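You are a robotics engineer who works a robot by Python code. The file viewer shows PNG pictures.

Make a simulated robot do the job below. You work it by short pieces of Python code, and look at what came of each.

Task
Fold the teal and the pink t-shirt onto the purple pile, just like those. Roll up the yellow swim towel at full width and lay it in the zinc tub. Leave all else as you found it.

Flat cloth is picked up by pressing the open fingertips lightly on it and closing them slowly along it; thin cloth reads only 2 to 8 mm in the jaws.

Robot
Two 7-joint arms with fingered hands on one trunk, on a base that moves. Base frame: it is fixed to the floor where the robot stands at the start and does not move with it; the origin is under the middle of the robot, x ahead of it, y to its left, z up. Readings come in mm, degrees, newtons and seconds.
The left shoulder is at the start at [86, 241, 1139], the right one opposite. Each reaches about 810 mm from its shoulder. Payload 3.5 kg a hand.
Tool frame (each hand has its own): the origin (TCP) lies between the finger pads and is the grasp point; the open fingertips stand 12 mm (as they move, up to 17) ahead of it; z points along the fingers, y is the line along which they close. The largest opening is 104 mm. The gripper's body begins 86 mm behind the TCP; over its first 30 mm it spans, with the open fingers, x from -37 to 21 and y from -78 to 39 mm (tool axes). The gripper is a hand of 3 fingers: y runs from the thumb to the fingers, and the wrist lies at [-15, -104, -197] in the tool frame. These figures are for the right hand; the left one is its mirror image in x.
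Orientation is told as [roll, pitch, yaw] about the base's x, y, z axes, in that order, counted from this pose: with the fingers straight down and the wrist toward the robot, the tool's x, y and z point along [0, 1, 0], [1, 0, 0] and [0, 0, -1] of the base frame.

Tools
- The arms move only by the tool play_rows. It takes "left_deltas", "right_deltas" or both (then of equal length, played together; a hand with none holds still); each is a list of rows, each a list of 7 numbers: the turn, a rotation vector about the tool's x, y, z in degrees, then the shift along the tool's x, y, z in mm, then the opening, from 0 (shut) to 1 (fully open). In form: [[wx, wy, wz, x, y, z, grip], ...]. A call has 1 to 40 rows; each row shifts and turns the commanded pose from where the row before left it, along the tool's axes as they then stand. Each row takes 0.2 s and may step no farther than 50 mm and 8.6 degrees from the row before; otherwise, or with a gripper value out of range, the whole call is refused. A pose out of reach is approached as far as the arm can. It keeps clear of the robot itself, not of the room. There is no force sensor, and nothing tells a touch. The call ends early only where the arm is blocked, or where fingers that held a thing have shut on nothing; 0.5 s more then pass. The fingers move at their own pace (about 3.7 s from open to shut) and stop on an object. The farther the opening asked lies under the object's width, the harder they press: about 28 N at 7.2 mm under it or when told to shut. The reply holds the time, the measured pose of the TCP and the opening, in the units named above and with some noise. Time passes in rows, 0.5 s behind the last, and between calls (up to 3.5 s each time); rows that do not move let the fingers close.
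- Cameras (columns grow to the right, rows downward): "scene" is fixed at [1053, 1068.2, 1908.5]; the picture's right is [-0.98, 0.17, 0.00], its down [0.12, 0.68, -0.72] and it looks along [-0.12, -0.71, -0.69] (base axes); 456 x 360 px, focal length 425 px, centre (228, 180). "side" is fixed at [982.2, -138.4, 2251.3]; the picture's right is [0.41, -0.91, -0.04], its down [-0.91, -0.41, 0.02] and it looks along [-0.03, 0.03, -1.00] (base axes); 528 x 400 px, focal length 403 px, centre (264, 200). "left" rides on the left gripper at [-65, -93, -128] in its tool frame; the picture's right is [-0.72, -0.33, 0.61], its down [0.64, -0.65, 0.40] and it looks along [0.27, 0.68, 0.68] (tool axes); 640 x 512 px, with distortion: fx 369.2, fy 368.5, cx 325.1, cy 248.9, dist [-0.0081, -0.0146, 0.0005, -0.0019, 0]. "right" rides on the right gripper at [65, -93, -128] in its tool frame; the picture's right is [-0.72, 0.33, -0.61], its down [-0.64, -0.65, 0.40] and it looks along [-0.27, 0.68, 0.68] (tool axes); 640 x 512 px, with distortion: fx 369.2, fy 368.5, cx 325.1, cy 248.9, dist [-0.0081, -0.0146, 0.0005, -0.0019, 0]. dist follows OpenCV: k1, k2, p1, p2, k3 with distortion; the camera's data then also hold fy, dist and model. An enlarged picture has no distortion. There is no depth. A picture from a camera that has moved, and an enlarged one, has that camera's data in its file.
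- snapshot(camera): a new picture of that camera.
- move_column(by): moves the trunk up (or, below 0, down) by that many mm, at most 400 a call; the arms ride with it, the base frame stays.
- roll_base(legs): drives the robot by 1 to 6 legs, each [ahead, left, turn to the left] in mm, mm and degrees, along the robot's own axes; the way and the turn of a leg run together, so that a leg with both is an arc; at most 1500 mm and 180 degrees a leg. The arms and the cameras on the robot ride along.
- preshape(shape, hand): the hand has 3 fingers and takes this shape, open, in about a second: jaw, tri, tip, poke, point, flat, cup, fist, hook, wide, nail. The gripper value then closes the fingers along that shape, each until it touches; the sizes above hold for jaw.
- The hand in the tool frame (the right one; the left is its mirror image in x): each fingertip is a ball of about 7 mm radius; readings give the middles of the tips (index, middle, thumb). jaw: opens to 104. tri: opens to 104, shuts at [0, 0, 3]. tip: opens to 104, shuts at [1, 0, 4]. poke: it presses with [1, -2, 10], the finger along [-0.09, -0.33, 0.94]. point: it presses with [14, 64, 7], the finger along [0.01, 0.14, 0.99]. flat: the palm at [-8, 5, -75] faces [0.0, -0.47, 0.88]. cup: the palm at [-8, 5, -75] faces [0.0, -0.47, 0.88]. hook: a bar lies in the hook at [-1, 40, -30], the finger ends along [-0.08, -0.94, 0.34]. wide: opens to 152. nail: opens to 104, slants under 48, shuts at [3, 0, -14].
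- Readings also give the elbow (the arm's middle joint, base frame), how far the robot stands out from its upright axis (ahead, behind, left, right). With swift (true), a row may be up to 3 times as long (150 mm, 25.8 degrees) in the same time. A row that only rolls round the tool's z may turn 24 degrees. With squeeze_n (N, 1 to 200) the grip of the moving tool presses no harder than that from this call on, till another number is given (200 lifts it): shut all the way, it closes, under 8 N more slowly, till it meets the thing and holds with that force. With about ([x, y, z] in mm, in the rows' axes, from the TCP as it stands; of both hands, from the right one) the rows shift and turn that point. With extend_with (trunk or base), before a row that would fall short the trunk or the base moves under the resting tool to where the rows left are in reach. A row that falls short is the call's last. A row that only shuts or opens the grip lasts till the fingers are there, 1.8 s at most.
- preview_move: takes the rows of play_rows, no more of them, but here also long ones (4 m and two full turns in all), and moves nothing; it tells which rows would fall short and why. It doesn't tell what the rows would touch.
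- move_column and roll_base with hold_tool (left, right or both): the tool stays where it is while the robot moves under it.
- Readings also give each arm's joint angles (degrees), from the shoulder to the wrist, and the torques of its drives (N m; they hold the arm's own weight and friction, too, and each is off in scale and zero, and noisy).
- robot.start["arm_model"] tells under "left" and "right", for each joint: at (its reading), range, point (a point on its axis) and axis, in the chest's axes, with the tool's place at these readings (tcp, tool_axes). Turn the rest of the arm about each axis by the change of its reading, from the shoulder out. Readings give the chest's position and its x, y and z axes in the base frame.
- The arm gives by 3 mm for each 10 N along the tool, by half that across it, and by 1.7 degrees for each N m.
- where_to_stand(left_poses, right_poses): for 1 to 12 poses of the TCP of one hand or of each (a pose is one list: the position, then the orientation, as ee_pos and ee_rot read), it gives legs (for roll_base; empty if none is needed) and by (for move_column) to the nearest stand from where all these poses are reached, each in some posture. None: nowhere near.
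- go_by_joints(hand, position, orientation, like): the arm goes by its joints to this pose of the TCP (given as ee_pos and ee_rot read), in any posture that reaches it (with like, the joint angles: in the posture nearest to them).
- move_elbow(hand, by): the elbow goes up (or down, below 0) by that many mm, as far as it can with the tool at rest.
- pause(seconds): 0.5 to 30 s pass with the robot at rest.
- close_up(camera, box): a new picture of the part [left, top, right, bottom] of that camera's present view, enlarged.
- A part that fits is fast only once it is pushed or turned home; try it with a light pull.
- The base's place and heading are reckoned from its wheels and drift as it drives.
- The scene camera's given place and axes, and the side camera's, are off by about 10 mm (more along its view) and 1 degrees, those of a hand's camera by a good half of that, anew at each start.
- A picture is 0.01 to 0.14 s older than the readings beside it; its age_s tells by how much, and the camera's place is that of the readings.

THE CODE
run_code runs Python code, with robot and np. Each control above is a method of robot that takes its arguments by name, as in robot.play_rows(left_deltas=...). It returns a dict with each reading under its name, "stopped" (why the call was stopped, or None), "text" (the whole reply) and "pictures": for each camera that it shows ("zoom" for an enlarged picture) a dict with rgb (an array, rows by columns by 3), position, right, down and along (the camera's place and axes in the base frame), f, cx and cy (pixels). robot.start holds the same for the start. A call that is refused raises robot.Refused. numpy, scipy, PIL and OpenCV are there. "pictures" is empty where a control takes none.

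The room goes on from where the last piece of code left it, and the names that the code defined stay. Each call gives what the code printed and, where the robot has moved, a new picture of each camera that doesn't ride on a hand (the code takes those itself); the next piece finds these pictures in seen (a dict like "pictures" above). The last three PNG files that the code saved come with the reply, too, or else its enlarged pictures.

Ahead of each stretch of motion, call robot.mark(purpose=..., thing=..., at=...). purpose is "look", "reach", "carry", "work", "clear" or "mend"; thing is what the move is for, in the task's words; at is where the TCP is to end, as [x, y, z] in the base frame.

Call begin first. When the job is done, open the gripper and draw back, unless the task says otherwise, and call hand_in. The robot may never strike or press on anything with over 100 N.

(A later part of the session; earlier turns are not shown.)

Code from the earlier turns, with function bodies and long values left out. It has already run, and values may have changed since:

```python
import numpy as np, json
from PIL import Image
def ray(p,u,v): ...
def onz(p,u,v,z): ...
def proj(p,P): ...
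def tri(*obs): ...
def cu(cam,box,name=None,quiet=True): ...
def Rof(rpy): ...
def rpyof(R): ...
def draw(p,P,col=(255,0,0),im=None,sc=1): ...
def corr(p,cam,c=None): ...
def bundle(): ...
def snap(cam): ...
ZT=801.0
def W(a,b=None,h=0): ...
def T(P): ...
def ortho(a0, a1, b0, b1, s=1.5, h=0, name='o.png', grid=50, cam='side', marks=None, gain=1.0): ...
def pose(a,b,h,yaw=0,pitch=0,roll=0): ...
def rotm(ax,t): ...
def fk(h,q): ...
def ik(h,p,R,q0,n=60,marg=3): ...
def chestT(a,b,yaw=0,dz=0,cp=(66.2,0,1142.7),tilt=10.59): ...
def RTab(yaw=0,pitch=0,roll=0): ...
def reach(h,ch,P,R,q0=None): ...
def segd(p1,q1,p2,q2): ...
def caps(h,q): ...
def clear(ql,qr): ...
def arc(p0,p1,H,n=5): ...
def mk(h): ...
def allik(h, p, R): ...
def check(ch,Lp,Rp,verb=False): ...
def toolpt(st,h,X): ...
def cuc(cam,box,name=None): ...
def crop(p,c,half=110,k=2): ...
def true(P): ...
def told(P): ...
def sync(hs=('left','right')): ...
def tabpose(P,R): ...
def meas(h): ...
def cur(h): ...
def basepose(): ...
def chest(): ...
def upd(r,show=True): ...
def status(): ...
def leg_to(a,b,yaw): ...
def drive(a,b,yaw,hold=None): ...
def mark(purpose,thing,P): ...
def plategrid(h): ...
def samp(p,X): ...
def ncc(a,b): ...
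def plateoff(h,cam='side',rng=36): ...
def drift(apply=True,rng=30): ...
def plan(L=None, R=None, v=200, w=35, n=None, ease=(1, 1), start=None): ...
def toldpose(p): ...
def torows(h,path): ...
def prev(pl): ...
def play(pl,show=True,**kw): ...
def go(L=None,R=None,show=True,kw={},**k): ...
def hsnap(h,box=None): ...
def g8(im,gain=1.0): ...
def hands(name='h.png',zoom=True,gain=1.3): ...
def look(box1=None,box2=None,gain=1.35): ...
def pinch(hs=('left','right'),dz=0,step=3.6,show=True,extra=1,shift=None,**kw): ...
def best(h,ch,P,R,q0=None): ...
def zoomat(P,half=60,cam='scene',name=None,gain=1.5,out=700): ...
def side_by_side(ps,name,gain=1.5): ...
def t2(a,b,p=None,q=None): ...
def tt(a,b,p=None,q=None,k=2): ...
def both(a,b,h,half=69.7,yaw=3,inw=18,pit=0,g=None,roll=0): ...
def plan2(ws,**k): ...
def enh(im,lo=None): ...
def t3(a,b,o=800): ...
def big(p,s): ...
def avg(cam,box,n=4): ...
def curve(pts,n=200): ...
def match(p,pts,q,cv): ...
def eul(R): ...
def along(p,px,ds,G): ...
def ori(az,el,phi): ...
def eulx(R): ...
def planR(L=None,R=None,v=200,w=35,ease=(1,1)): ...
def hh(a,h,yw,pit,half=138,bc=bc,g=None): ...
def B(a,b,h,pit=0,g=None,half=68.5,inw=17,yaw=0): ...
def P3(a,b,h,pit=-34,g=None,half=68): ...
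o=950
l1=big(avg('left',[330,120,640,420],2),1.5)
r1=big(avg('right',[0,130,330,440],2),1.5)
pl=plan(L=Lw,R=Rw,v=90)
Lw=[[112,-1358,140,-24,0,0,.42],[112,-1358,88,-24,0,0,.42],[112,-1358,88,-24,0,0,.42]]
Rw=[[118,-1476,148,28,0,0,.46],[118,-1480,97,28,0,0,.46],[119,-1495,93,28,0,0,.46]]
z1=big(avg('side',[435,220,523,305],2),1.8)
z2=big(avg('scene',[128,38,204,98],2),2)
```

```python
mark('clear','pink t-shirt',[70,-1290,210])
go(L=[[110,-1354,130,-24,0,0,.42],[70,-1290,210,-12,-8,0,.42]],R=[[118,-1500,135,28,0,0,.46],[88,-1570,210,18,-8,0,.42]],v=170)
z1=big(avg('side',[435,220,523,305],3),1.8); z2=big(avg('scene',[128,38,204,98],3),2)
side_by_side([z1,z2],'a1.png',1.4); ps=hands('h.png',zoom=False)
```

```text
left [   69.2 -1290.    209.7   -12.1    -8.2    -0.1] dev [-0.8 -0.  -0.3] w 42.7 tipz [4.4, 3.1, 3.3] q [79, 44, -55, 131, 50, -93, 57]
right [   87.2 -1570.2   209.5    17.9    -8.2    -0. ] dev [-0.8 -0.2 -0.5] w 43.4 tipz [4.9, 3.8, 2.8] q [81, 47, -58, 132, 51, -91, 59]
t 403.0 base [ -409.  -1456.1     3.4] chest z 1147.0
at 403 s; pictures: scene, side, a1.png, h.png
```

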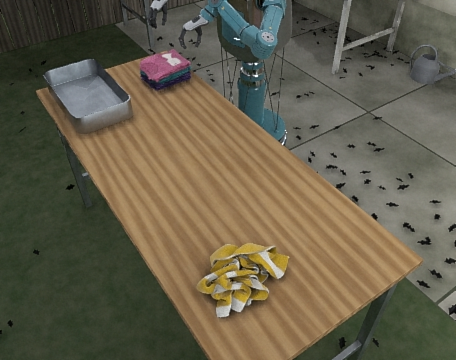

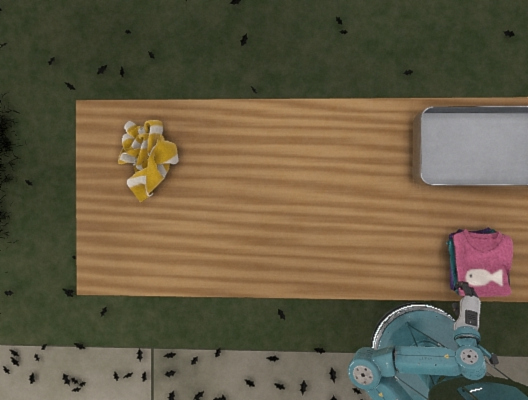

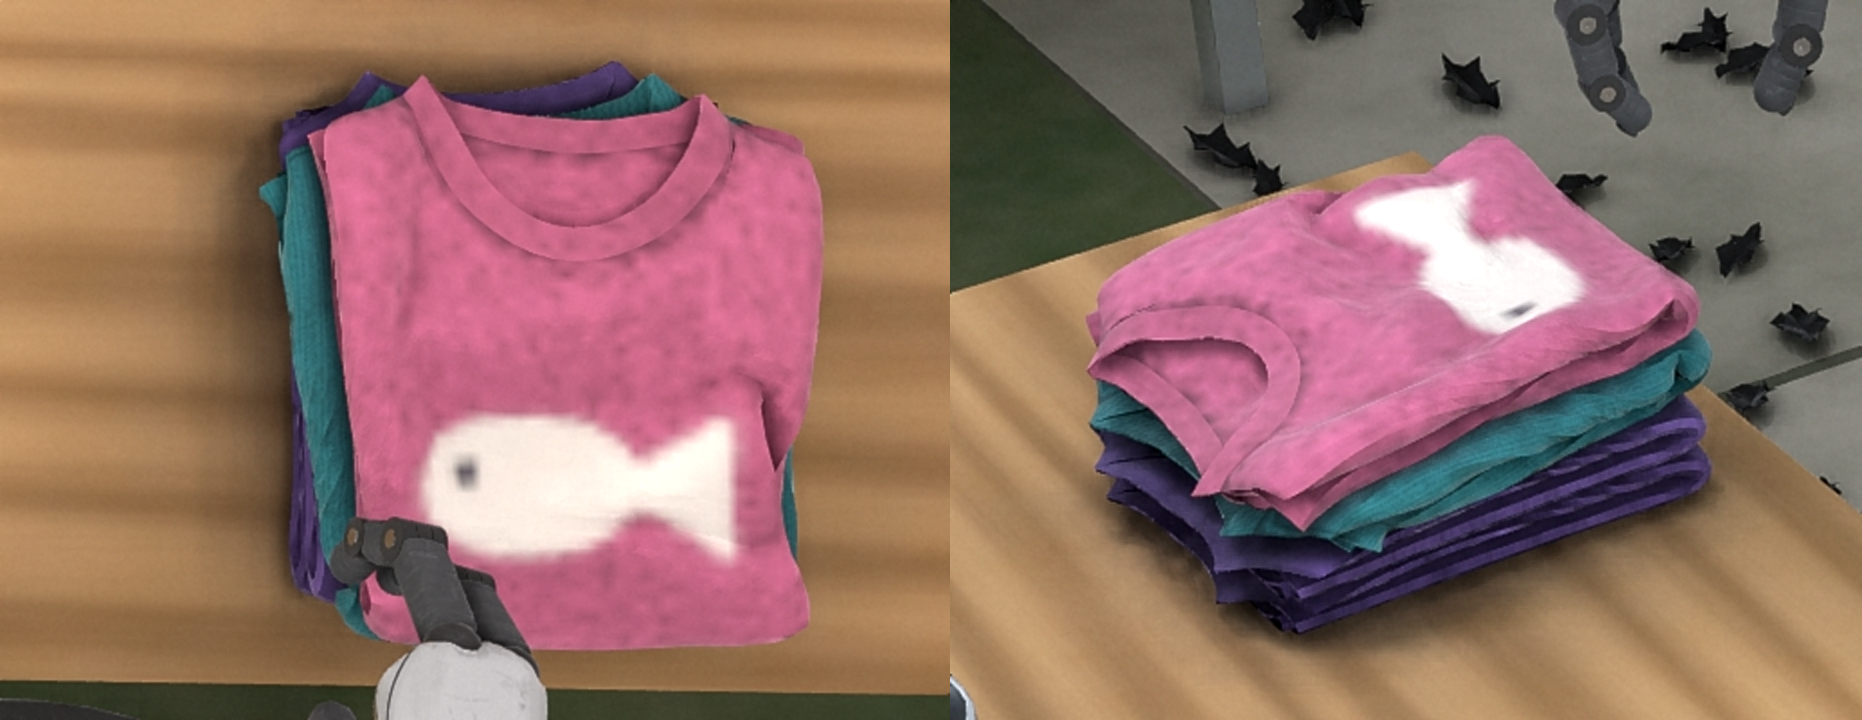

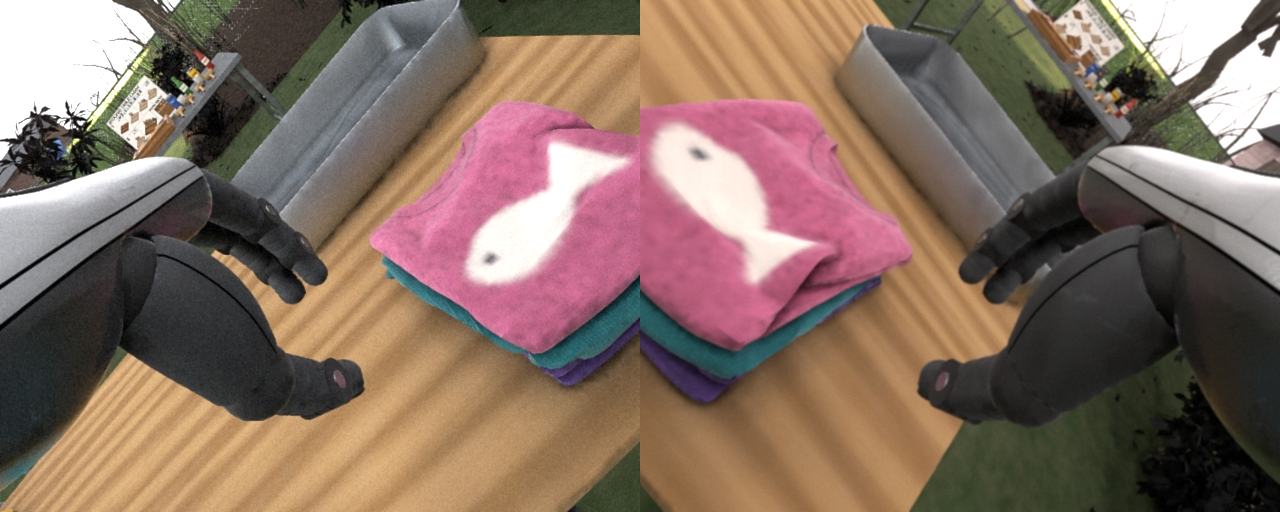

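```python
z1=big(avg('side',[95,112,205,205],4),2.2); z2=big(avg('scene',[190,232,300,325],4),2.4)
Image.fromarray(g8(z1['rgb'],1.2)).save('a1.png'); Image.fromarray(g8(z2['rgb'],1.2)).save('a2.png'); print(z1['rgb'].shape,z2['rgb'].shape)
```

```text
(880, 1162, 3) (864, 1094, 3)
at 403 s; pictures: a1.png, a2.png
```

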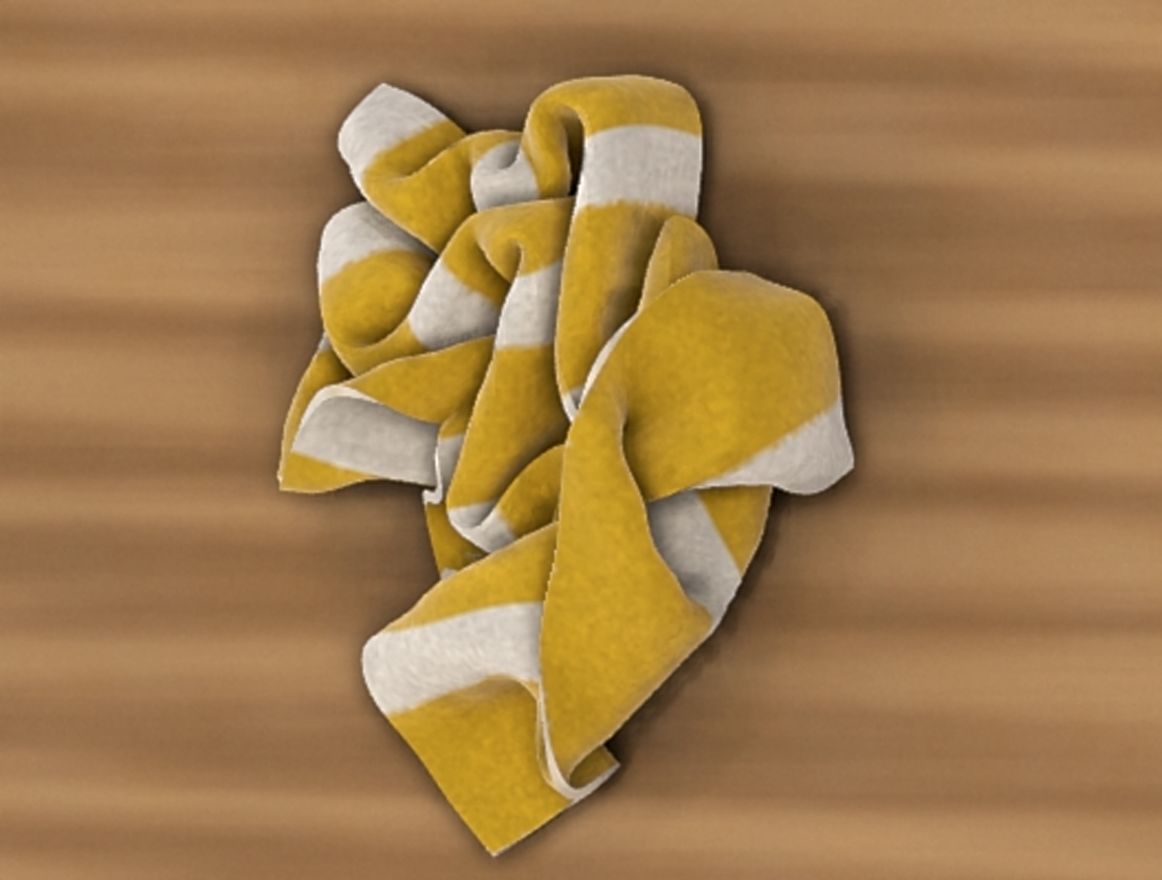

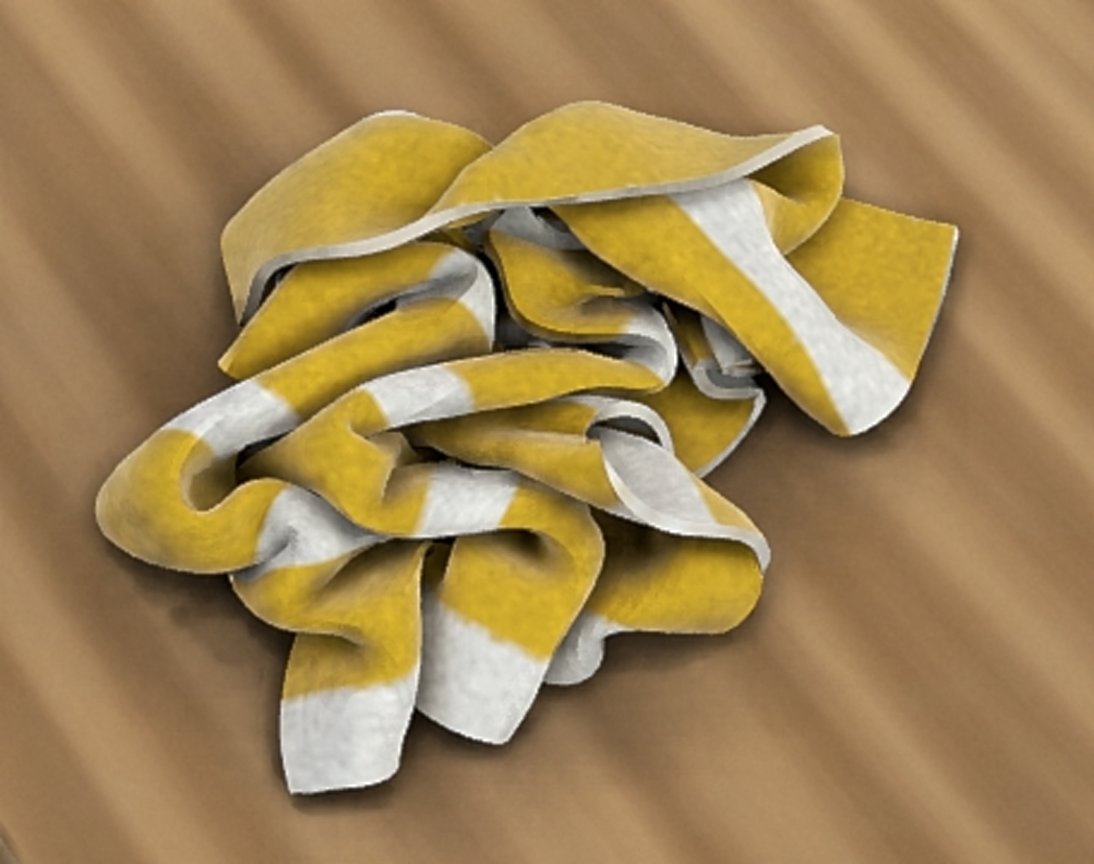

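```python
for a,b in (((495,855),(955,230)),((620,768),(843,198)),((390,712),(910,385)),((365,660),(845,432)),((575,800),(825,130)),((385,85),(292,795)),((282,488),(765,560))):
    X,r_=tri((z1,*a),(z2,*b)); print(a,b,T(X).round(),r_)
rim=[(820,128),(740,165),(640,190),(460,210),(380,243),(275,262),(250,290),(240,325)]
match(z1,[(555,780),(540,700),(550,560),(565,440),(580,400),(610,345),(635,320),(665,290),(700,272)],z2,rim)
raw=ortho(280,700,-480,-100,s=2,h=20,name='o.png',gain=1.2)
```

```text
(495, 855) (955, 230) [ 343. -245.    8.] [0.9, 0.9]
(620, 768) (843, 198) [ 369. -285.   -2.] [8.1, 8.1]
(390, 712) (910, 385) [ 397. -205.   11.] [0.1, 0.1]
(365, 660) (845, 432) [ 422. -199.   14.] [5.8, 5.8]
(575, 800) (825, 130) [ 366. -286.   36.] [2.6, 2.6]
(385, 85) (292, 795) [ 639. -200.    4.] [1.0, 1.0]
(282, 488) (765, 560) [ 483. -171.   30.] [1.5, 1.5]
(555, 780) [820. 128.] [ 373. -282.   47.] 4.2
(540, 700) [767. 152.] [ 401. -279.   57.] 0.2
(550, 560) [632. 191.] [ 452. -286.   68.] 0.6
(565, 440) [504. 205.] [ 495. -296.   82.] 0.2
(580, 400) [457. 211.] [ 510. -302.   83.] 0.2
(610, 345) [385. 241.] [ 531. -310.   74.] 0.4
(635, 320) [348. 249.] [ 540. -318.   69.] 0.2
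(665, 290) [300. 257.] [ 552. -327.   63.] 0.4
(700, 272) [266. 272.] [ 560. -336.   51.] 0.4
at 403 s; pictures: o.png
```

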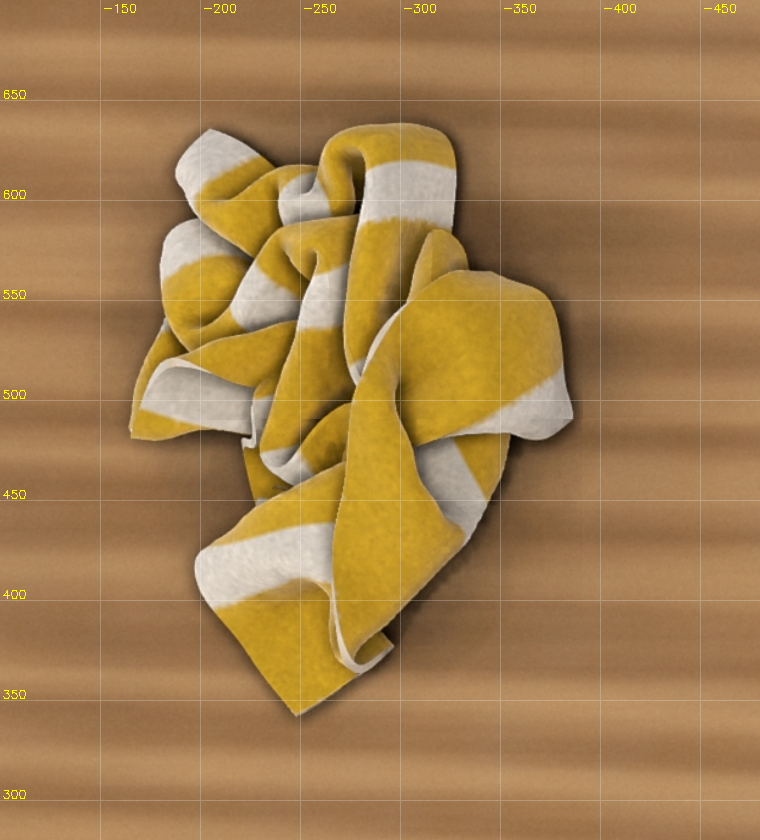

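```python
ch=chestT(-245,-385,0)
print(check(ch,[np.array([235,-245,210,-15,-8,0.])]*3,[np.array(x,float) for x in ([366,-254,11,34,0,0],[330,-500,150,50,-20,0],[290,-740,200,60,-30,0])],True))
mark('reach','yellow swim towel corner',[243,-528,210])
drive(-245,-385,0); drift(rng=45)
```

```text
[ 76.  43. -50. 134.  50. -97.  56.] 18 0 [ 84. -10. -88.  48.  55. -49.  33.] 13 0 clr 21
[ 76.  43. -50. 134.  50. -97.  56.] 18 0 [ 64.  43. -48. 106.  69. -53.  -2.] 62 0 clr 223
[ 76.  43. -50. 134.  50. -97.  56.] 18 0 [ 44.  64. -13.  85. 121. -71. -58.] 43 0 clr 360
(0, 12, 20, 47, 133)
left [ 251.9 -256.3  209.6  -16.    -8.    -0. ] dev [0. 0. 0.] w 42.7 tipz [4.4, 3.1, 3.3] q [79, 44, -55, 131, 50, -93, 57]
right [ 251.2 -536.6  209.6   14.1   -8.1    0. ] dev [0. 0. 0.] w 43.5 tipz [4.9, 3.8, 2.8] q [82, 47, -58, 132, 52, -91, 59]
t 408.6 base [-237.8 -389.1   -0.6] chest z 1147.1
left offset (a,b) [ 1.9 -9. ] ncc 0.96
right offset (a,b) [ 0.3 -9.6] ncc 0.94
turn -0.24 base [-236.6 -396.5   -0.8]
at 409 s; pictures: scene, side, 1029_zoom.png, 1030_zoom.png
```

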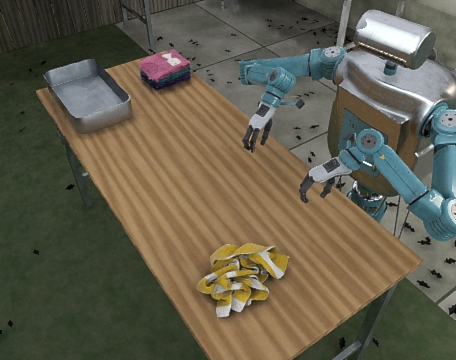

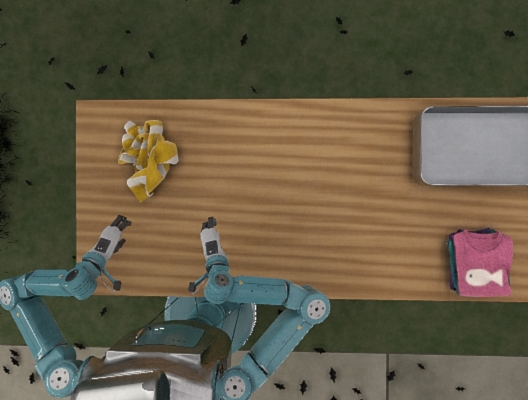

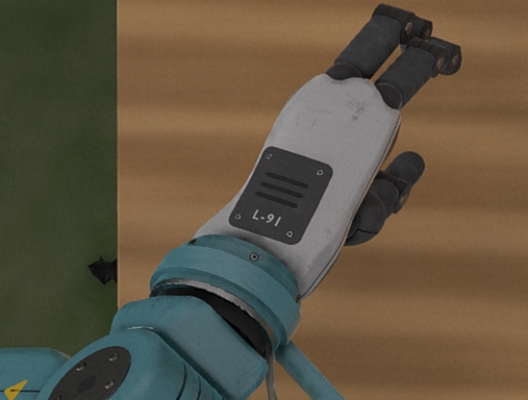

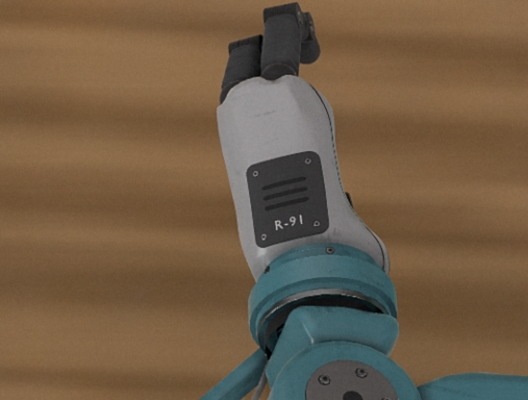

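```python
pl=plan(L=[[260,-110,210,-25,-8,0,.4]],R=[[335,-400,110,42,-8,0,.3]],v=200); r=prev(pl)
if 'every row' in r['text']:
    mark('reach','yellow swim towel corner',[363,-254,11]); play(pl)
    r1=big(avg('right',[0,0,640,512],2),1.7); Image.fromarray(g8(r1['rgb'],1.3)).save('a1.png')
```

```text
rows 7 every row is in reach
left fingertips at the last pose, as now bent (base frame): [[589.0, 414.0, 1011.0], [589.0, 431.0, 1011.0], [530.0, 419.0, 1003.0]]
right fingertips at the last pose, as now bent (base frame): [[761.0, 222.0, 911.0], [776.0, 216.0, 911.0], [745.0, 166.0, 904.0]]
left [ 259.8 -110.1  209.   -24.8   -8.3   -0. ] dev [-0.2 -0.1 -1. ] w 41.6 tipz [4.3, 4.4, 2.9] q [66, 76, -42, 124, 75, -64, 23]
right [ 334.2 -400.2  109.6   42.1   -7.9   -0.1] dev [-0.8 -0.2 -0.4] w 31.1 tipz [4.2, 4.5, 3.2] q [77, 24, -69, 97, 51, -62, 27]
t 411.2 base [-236.6 -396.2   -0.7] chest z 1147.3
at 411 s; pictures: scene, side, a1.png
```

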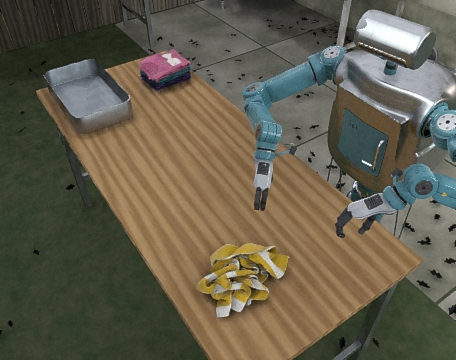

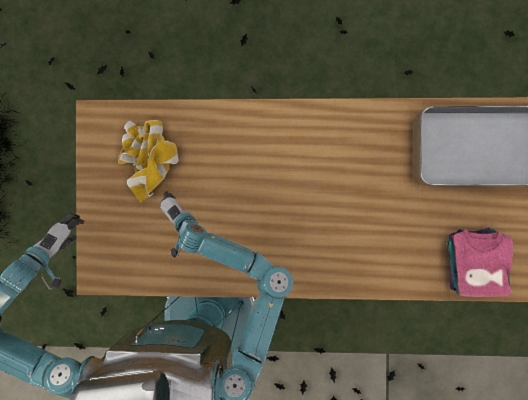

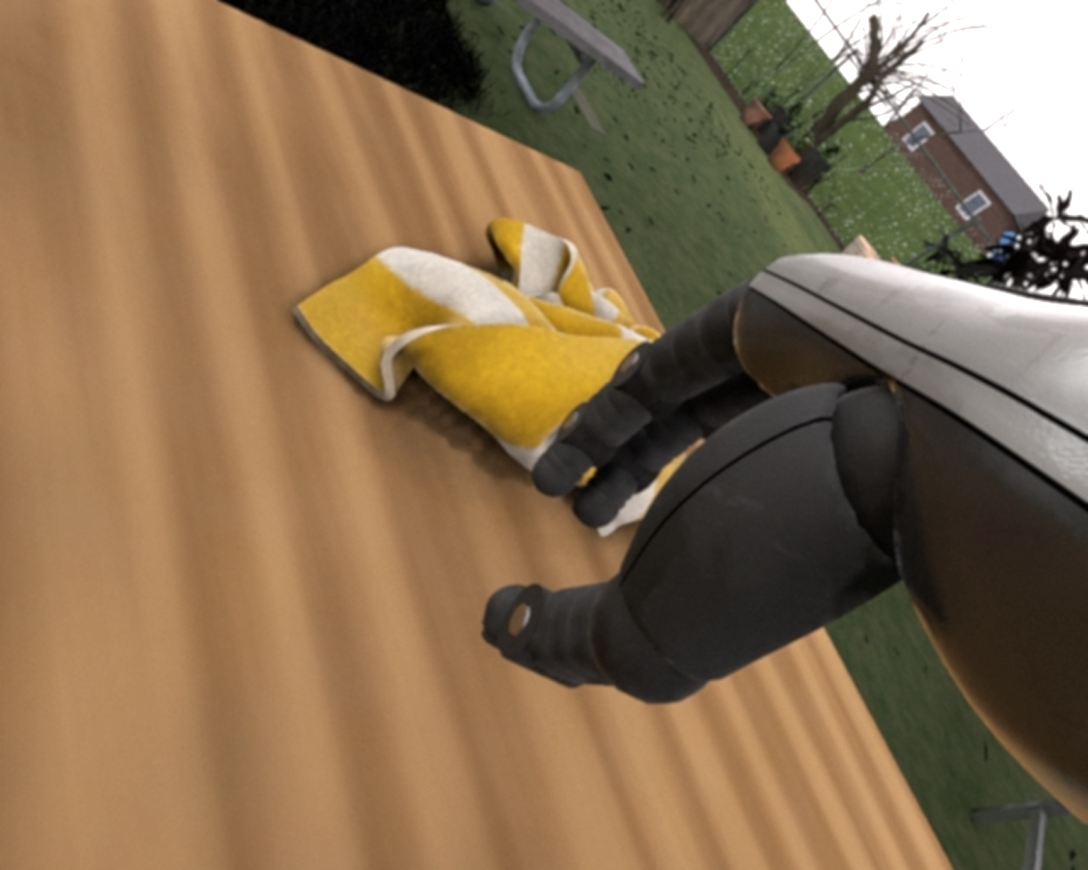

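```python
pl=plan(R=[[350,-290,88,37,-6,0,.33],[362,-255,50,34,-4,0,.33],[363,-254,11.8,34,-4,0,.33]],v=150); r=prev(pl)
if 'every row' in r['text']:
    play(pl,False,squeeze_n=10)
    pinch(('right',),shift={'right':[2,1.5,0]},extra=1,squeeze_n=12)
    r1=big(avg('right',[170,190,470,430],1),1.4); Image.fromarray(g8(r1['rgb'],1.3)).save('a1.png')
```

```text
rows 9 every row is in reach
right fingertips at the last pose, as now bent (base frame): [[721.0, 358.0, 810.0], [737.0, 350.0, 810.0], [704.0, 315.0, 808.0]]
left [ 259.6 -110.   209.1  -24.8   -8.2    0. ] dev [-0.4 -0.  -0.9] w 41.6 tipz [4.3, 4.4, 2.9] q [66, 76, -42, 124, 75, -64, 23]
right [ 365.  -252.9   13.1   34.2   -4.    -0.2] dev [ 0.  -0.4  1.3] w 14.6 tipz [2.6, 2.5, -0.5] q [81, -10, -87, 52, 47, -48, 38]
t 415.8 base [-236.6 -396.2   -0.7] chest z 1147.1
at 416 s; pictures: scene, side, a1.png
```

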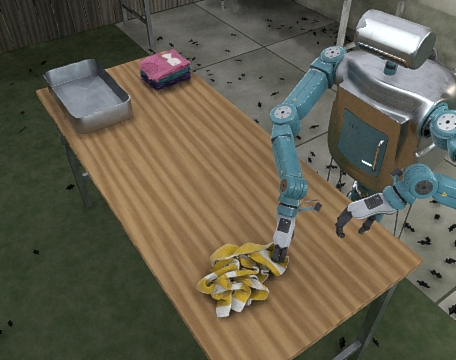

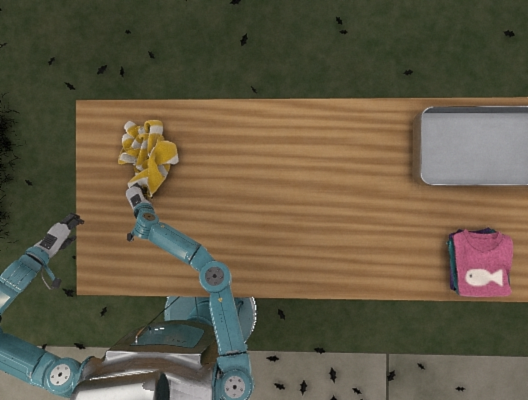

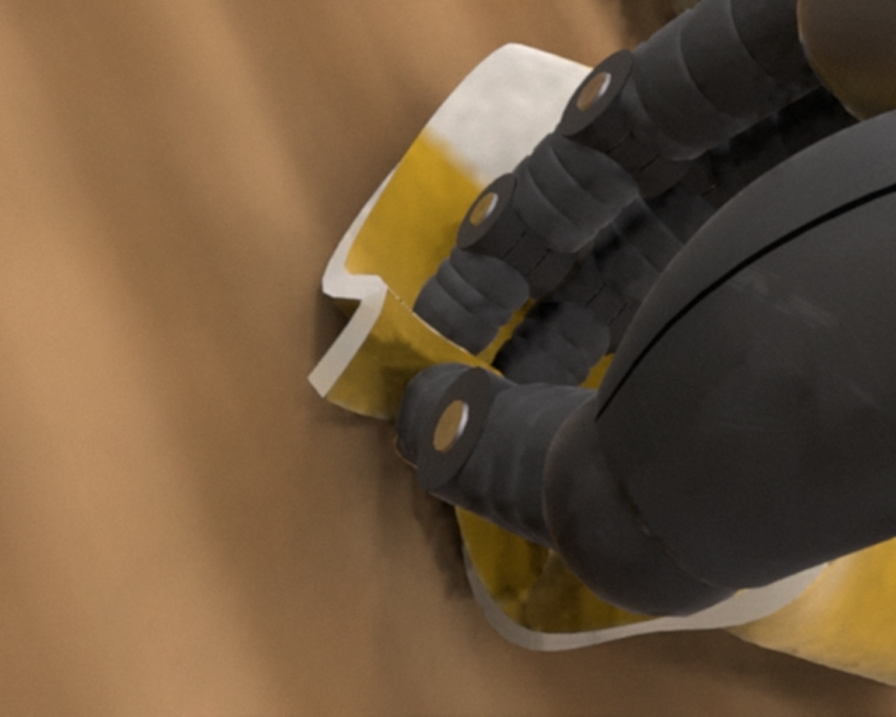

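```python
pl=plan(R=[[345,-300,95,40,-12,0],[310,-470,165,50,-25,0],[285,-650,190,58,-32,0]],v=190); r=prev(pl)
if 'every row' in r['text']:
    mark('work','yellow swim towel: spread it',[285,-650,190]); play(pl,squeeze_n=12)
    ps=look([85,100,295,259],[140,130,370,312])
```

```text
rows 15 every row is in reach
right fingertips at the last pose, as now bent (base frame): [[817.0, -42.0, 995.0], [834.0, -44.0, 995.0], [821.0, -58.0, 988.0]]
left [ 259.8 -109.9  208.9  -24.8   -8.2    0. ] dev [-0.2  0.1 -1.1] w 41.6 tipz [4.3, 4.4, 2.9] q [66, 76, -42, 124, 75, -64, 23]
right [ 285.4 -650.4  190.    58.3  -31.8   -0.2] dev [ 0.4 -0.4  0. ] w 9.2 tipz [4.3, 3.0, 2.1] q [73, 76, -66, 105, 137, -36, -60]
t 419.2 base [-236.6 -396.2   -0.7] chest z 1147.8
at 420 s; pictures: scene, side, a1.png, a2.png
```

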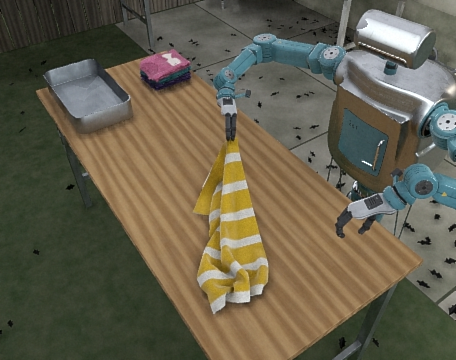

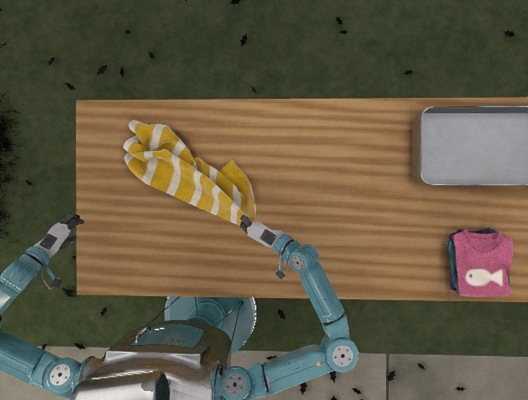

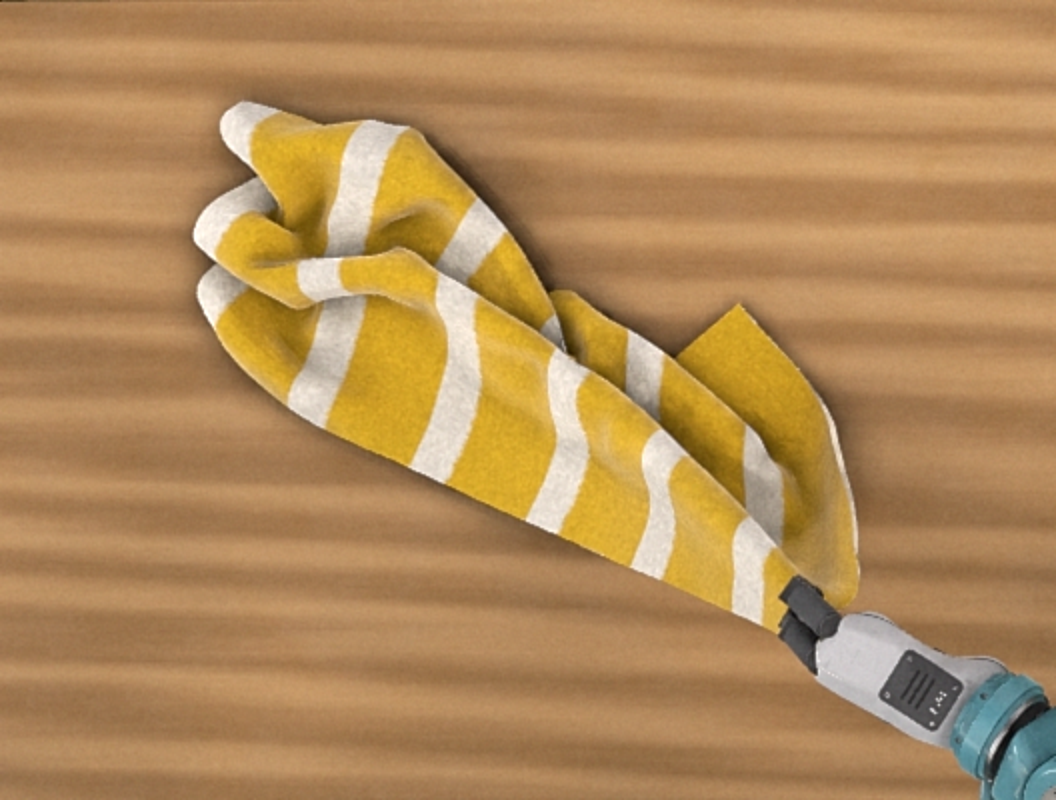

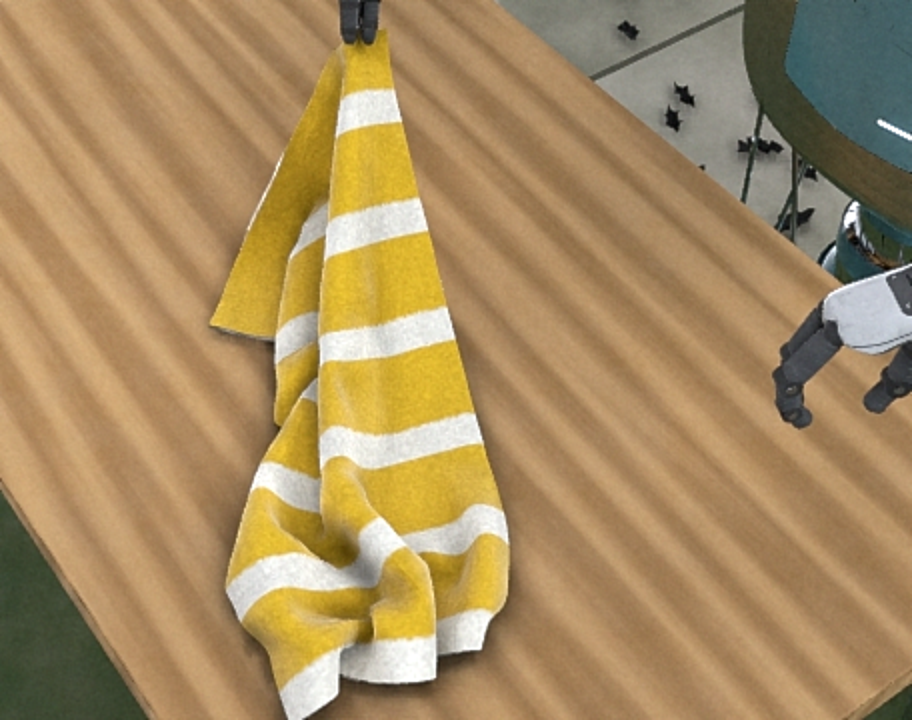

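```python
z1=big(ps['side'],2); z2=big(ps['scene'],2)
for a,b in (((740,305),(210,325)),((240,103),(288,719)),((825,405),(250,225))):
    X,r_=tri((z1,*a),(z2,*b)); print(a,b,T(X).round(),r_)
print('long edge')
edge=[(388,35),(395,90),(402,122),(418,198),(426,235),(445,308),(455,340),(474,412),(482,443),(500,505),(507,537),(505,600)]
for a,b in (((765,625),(395,90)),((733,612),(402,122)),((662,580),(418,198)),((632,567),(426,235)),((560,533),(445,308)),((527,520),(455,340)),((447,484),(474,412)),((412,467),(482,443)),((325,428),(500,505)),((288,402),(507,537)),((217,330),(500,610))):
    X,r_=tri((z1,*a),(z2,*b)); print(T(X).round(),r_)
raw=ortho(250,620,-750,-380,s=2,h=4,name='o.png',gain=1.2)
for bb in (-640,-690):
    print(bb,check(chestT(-236,bb),[np.array([478,-570,11,-20,0,0.])],[np.array([270,-690,120,58,-32,0.])],True))
```

```text
(740, 305) (210, 325) [ 496. -577.    8.] [1.0, 1.0]
(240, 103) (288, 719) [ 642. -217.   14.] [3.5, 3.5]
(825, 405) (250, 225) [ 420. -639.   38.] [3.2, 3.2]
long edge
[ 277. -611.  148.] [0.0, 0.0]
[ 284. -589.  130.] [0.6, 0.6]
[ 303. -536.   90.] [1.3, 1.3]
[ 311. -511.   69.] [1.6, 1.6]
[ 333. -455.   39.] [0.8, 0.8]
[ 341. -429.   28.] [0.6, 0.6]
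[ 366. -367.   12.] [0.9, 0.9]
[ 378. -340.    8.] [0.8, 0.8]
[ 407. -279.   14.] [1.5, 1.5]
[ 423. -252.   17.] [0.4, 0.4]
[ 473. -201.   23.] [2.6, 2.6]
[ 70.  -3. -30.  41.  23. -59.   2.] 20 0 [ 66.  51. -70. 118.  57. -25.  12.] 74 0 clr 87
-640 (0, 20, 86, 40, 118)
[ 71.   8. -43.  47.  38. -58.   4.] 31 0 [ 66.  42. -70. 117.  45. -30.  22.] 65 0 clr 87
-690 (0, 31, 86, 46, 116)
at 420 s; pictures: o.png
```

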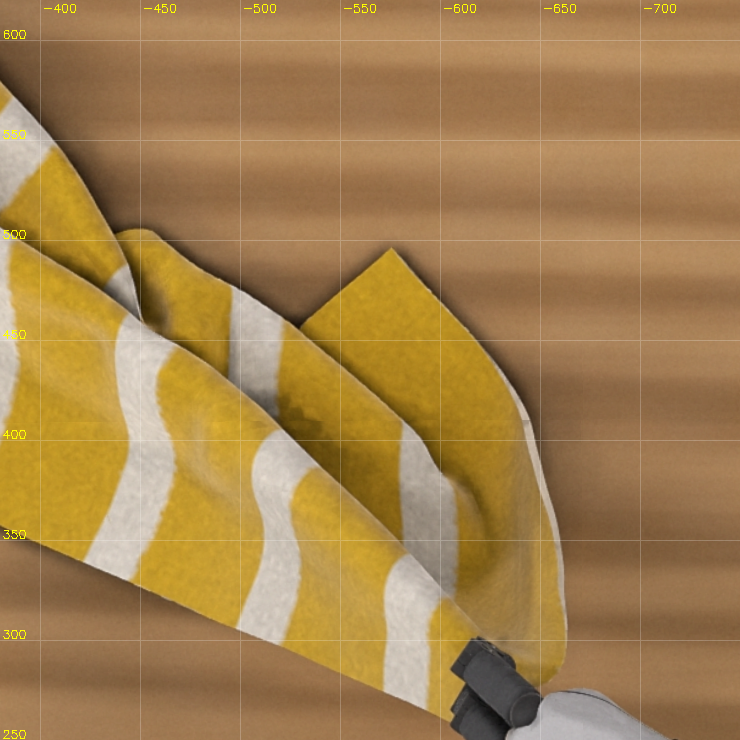

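```python
mark('reach','yellow swim towel second corner',[470,-582,11])
drive(-238,-660,0,hold='right'); drift(rng=25)
raw=ortho(200,680,-780,-150,s=1.4,h=4,name='o.png',gain=1.2)
```

```text
left [ 253.4 -374.9  209.2  -23.9   -8.2   -0. ] dev [0. 0. 0.] w 41.6 tipz [4.3, 4.4, 2.9] q [66, 76, -42, 124, 75, -65, 23]
right [ 284.2 -657.1  189.9   58.6  -31.7   -0.2] dev [0. 0. 0.] w 9.2 tipz [4.3, 3.0, 2.1] q [86, 42, -81, 115, 52, -29, 30]
t 425.7 base [-237.5 -667.6    0.5] chest z 1146.2
left offset (a,b) [1.4 1.8] ncc 0.91
right offset (a,b) [0.3 3.1] ncc 0.95
turn -0.14 base [-236.9 -664.     0.4]
at 426 s; pictures: scene, side, o.png
```

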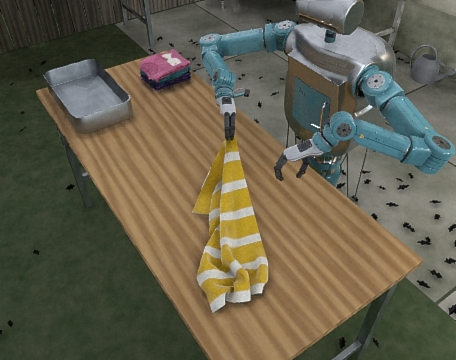

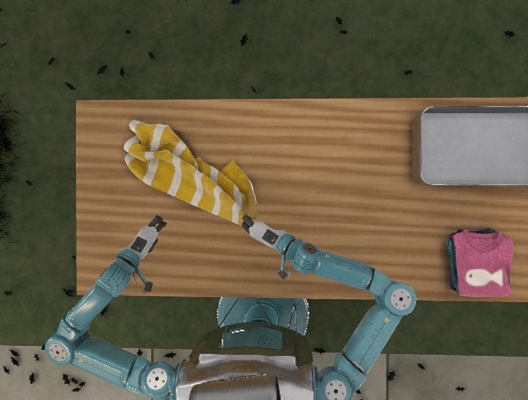

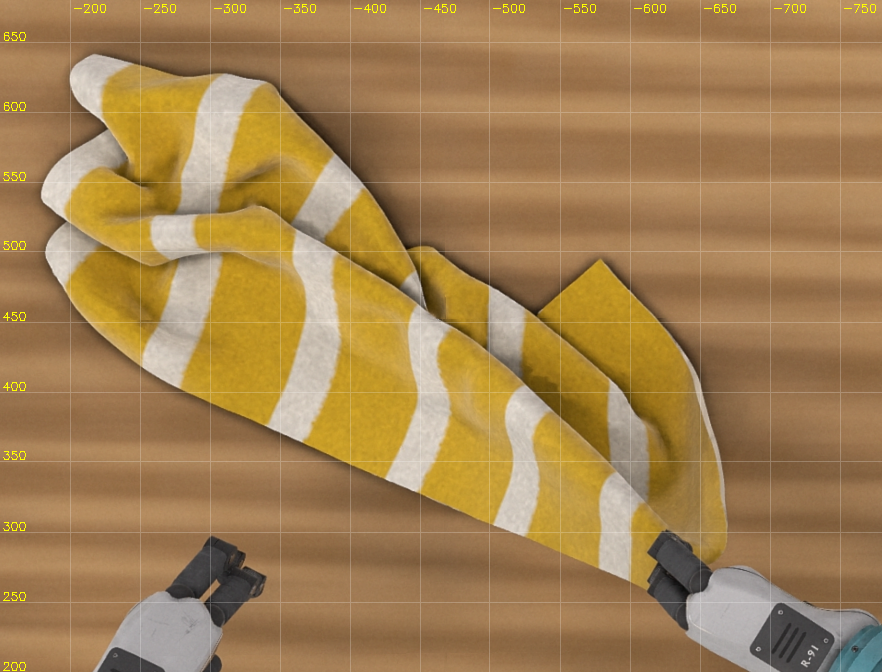

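```python
pl=plan(L=[[410,-500,150,-32,-5,0,.35],[467,-584,45,-35,0,0,.33]],R=[[272,-680,135,58,-32,0],[265,-692,110,58,-32,0]],v=190); r=prev(pl)
if 'every row' in r['text']:
    play(pl,squeeze_n=12)
    l1=big(avg('left',[220,180,560,452],2),1.5); Image.fromarray(g8(l1['rgb'],1.3)).save('a1.png')
    raw=ortho(350,550,-680,-480,s=3,h=5,name='o.png',gain=1.2)
```

```text
rows 12 every row is in reach
left fingertips at the last pose, as now bent (base frame): [[983.0, 75.0, 843.0], [985.0, 92.0, 843.0], [927.0, 90.0, 843.0]]
right fingertips at the last pose, as now bent (base frame): [[819.0, -91.0, 913.0], [835.0, -93.0, 914.0], [821.0, -106.0, 907.0]]
left [ 467.4 -584.    45.1  -35.     0.    -0.1] dev [0.4 0.  0.1] w 34.4 tipz [3.8, 3.7, 3.0] q [79, 8, -58, 43, 60, -56, -9]
right [ 265.3 -692.   110.    58.2  -32.    -0.1] dev [0.3 0.  0. ] w 9.2 tipz [4.3, 3.0, 2.1] q [73, 48, -81, 117, 42, -21, 28]
t 428.8 base [-236.8 -664.1    0.4] chest z 1146.2
at 429 s; pictures: scene, side, a1.png, o.png
```

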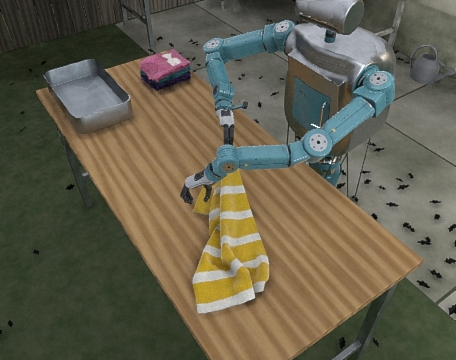

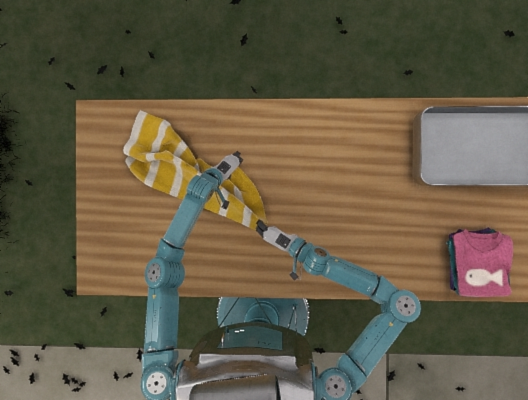

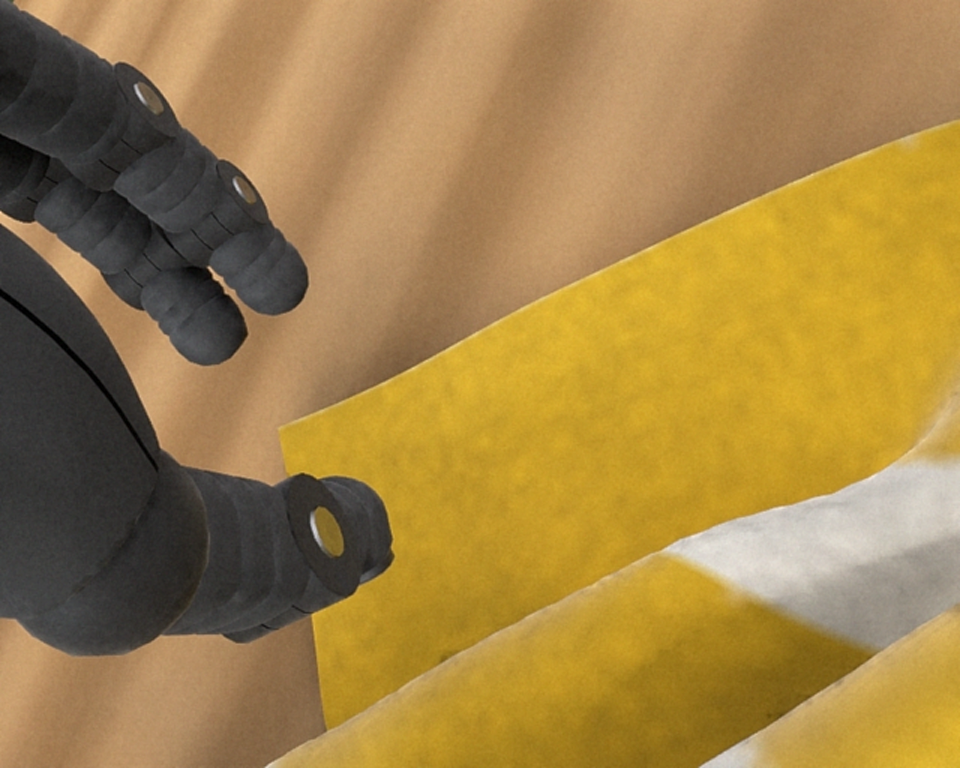

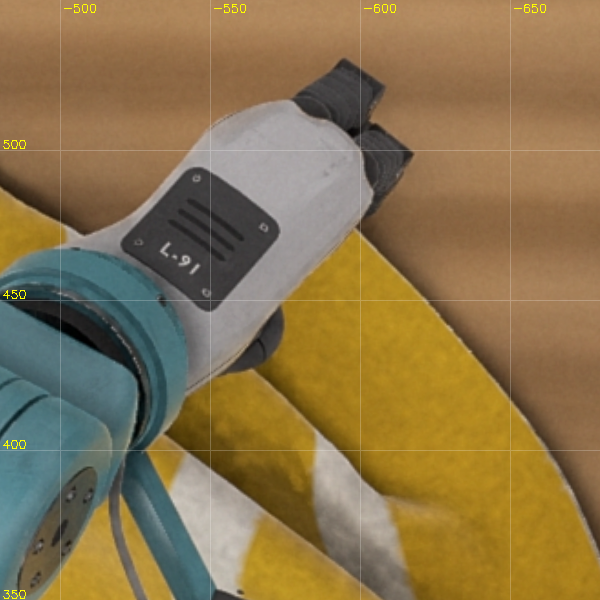

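```python
C=T(onz(l1,280,428,ZT+7)); E=T(onz(l1,450,346,ZT+7)); Lg=T(onz(l1,325,725,ZT+7)); print(C,E,Lg)
u=(E-C)[:2]; u/=np.linalg.norm(u); n=np.array([-u[1],u[0]]); n=n if n@(Lg-C)[:2]>0 else -n
P=C[:2]+20*u+13*n; yw=np.degrees(np.arctan2(-n[1],-n[0])); print(P,yw)
go(L=[[P[0],P[1],11.6,-40,4,0,.33]],v=70,show=False,kw=dict(squeeze_n=12))
pinch(('left',),shift={'left':[-3,3,0]},extra=1,squeeze_n=12)
l1=big(avg('left',[180,190,480,430],1),1.4); Image.fromarray(g8(l1['rgb'],1.3)).save('a1.png')
```

```text
[ 498.6 -578.3    7. ] [ 466.8 -606.5    7. ] [ 460.7 -535.6    7. ]
[ 475.  -581.8] -48.37781038932673
left [ 469.  -578.9   20.2  -38.8    2.9    0.1] dev [-3.  -0.   8.6] w 0.0 tipz [4.0, 3.7, 2.9] q [82, 2, -60, 26, 69, -53, -24]
right [ 265.4 -691.9  110.2   58.2  -32.    -0.1] dev [0.4 0.1 0.2] w 9.2 tipz [4.3, 3.0, 2.1] q [73, 48, -81, 117, 42, -21, 28]
t 436.2 base [-236.8 -664.1    0.4] chest z 1146.1
at 436 s; pictures: scene, side, a1.png
```

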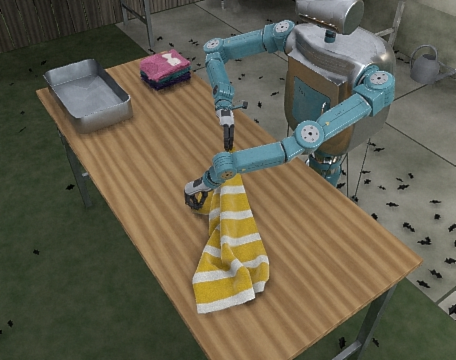

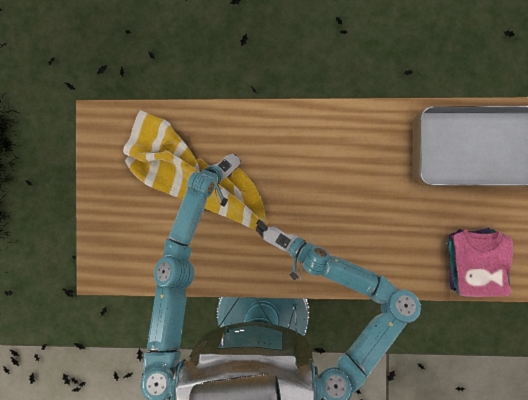

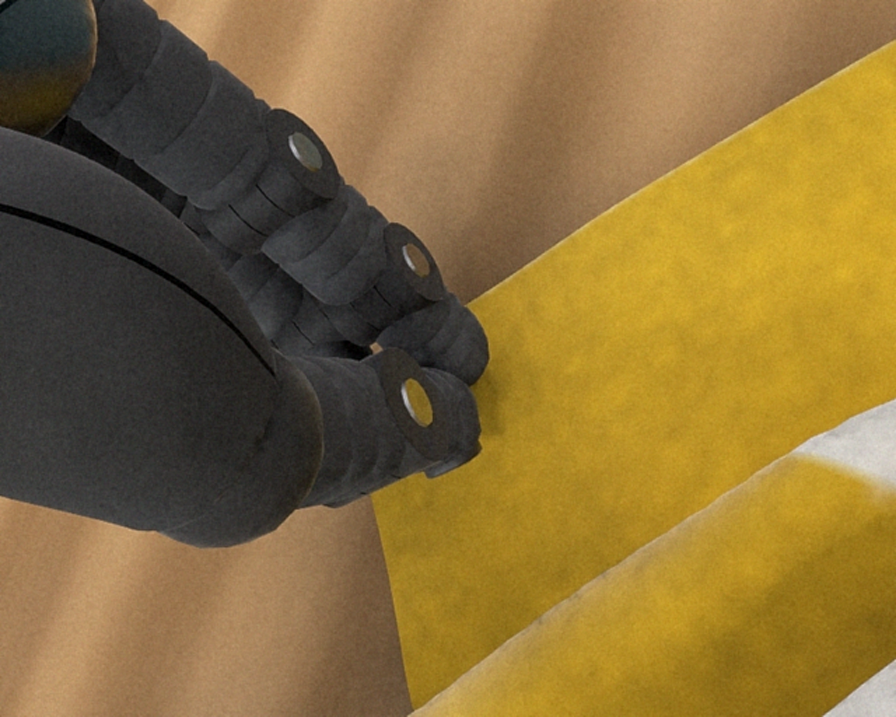

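```python
l1=big(avg('left',[180,190,480,430],2),1.4)
print([T(onz(l1,*px,ZT+8)).round() for px in ((470,300),(890,45),(375,497),(412,712),(800,450),(420,712))])
P=C[:2]+20*u+19*n; print(P)
pl=plan(L=[[P[0],P[1],27,-30,6,0,.1],[P[0],P[1],27,-30,7,0,.42],[P[0],P[1],13.3,-30,7,0,.42]],v=60); r=prev(pl)
print(best('left',chest(),np.array([P[0],P[1],13.]),RTab(-30,7,0)))
```

```text
[array([ 475., -597.,    8.]), array([ 418., -648.,    8.]), array([ 480., -561.,    8.]), array([ 459., -535.,    8.]), array([ 414., -589.,    8.]), array([ 458., -536.,    8.])]
[ 471.  -577.4]
rows 11 every row is in reach
left fingertips at the last pose, as now bent (base frame): [[958.0, 85.0, 819.0], [958.0, 102.0, 820.0], [949.0, 91.0, 821.0]]
(array([ 87.5,  -4.4, -81.2,  12. ,  86.6, -50.5, -17.5]), np.float64(18.606060248505464), np.float64(2.7834856270910677))
at 436 s; pictures: scene, side, 1071_zoom.png, 1072_zoom.png
```

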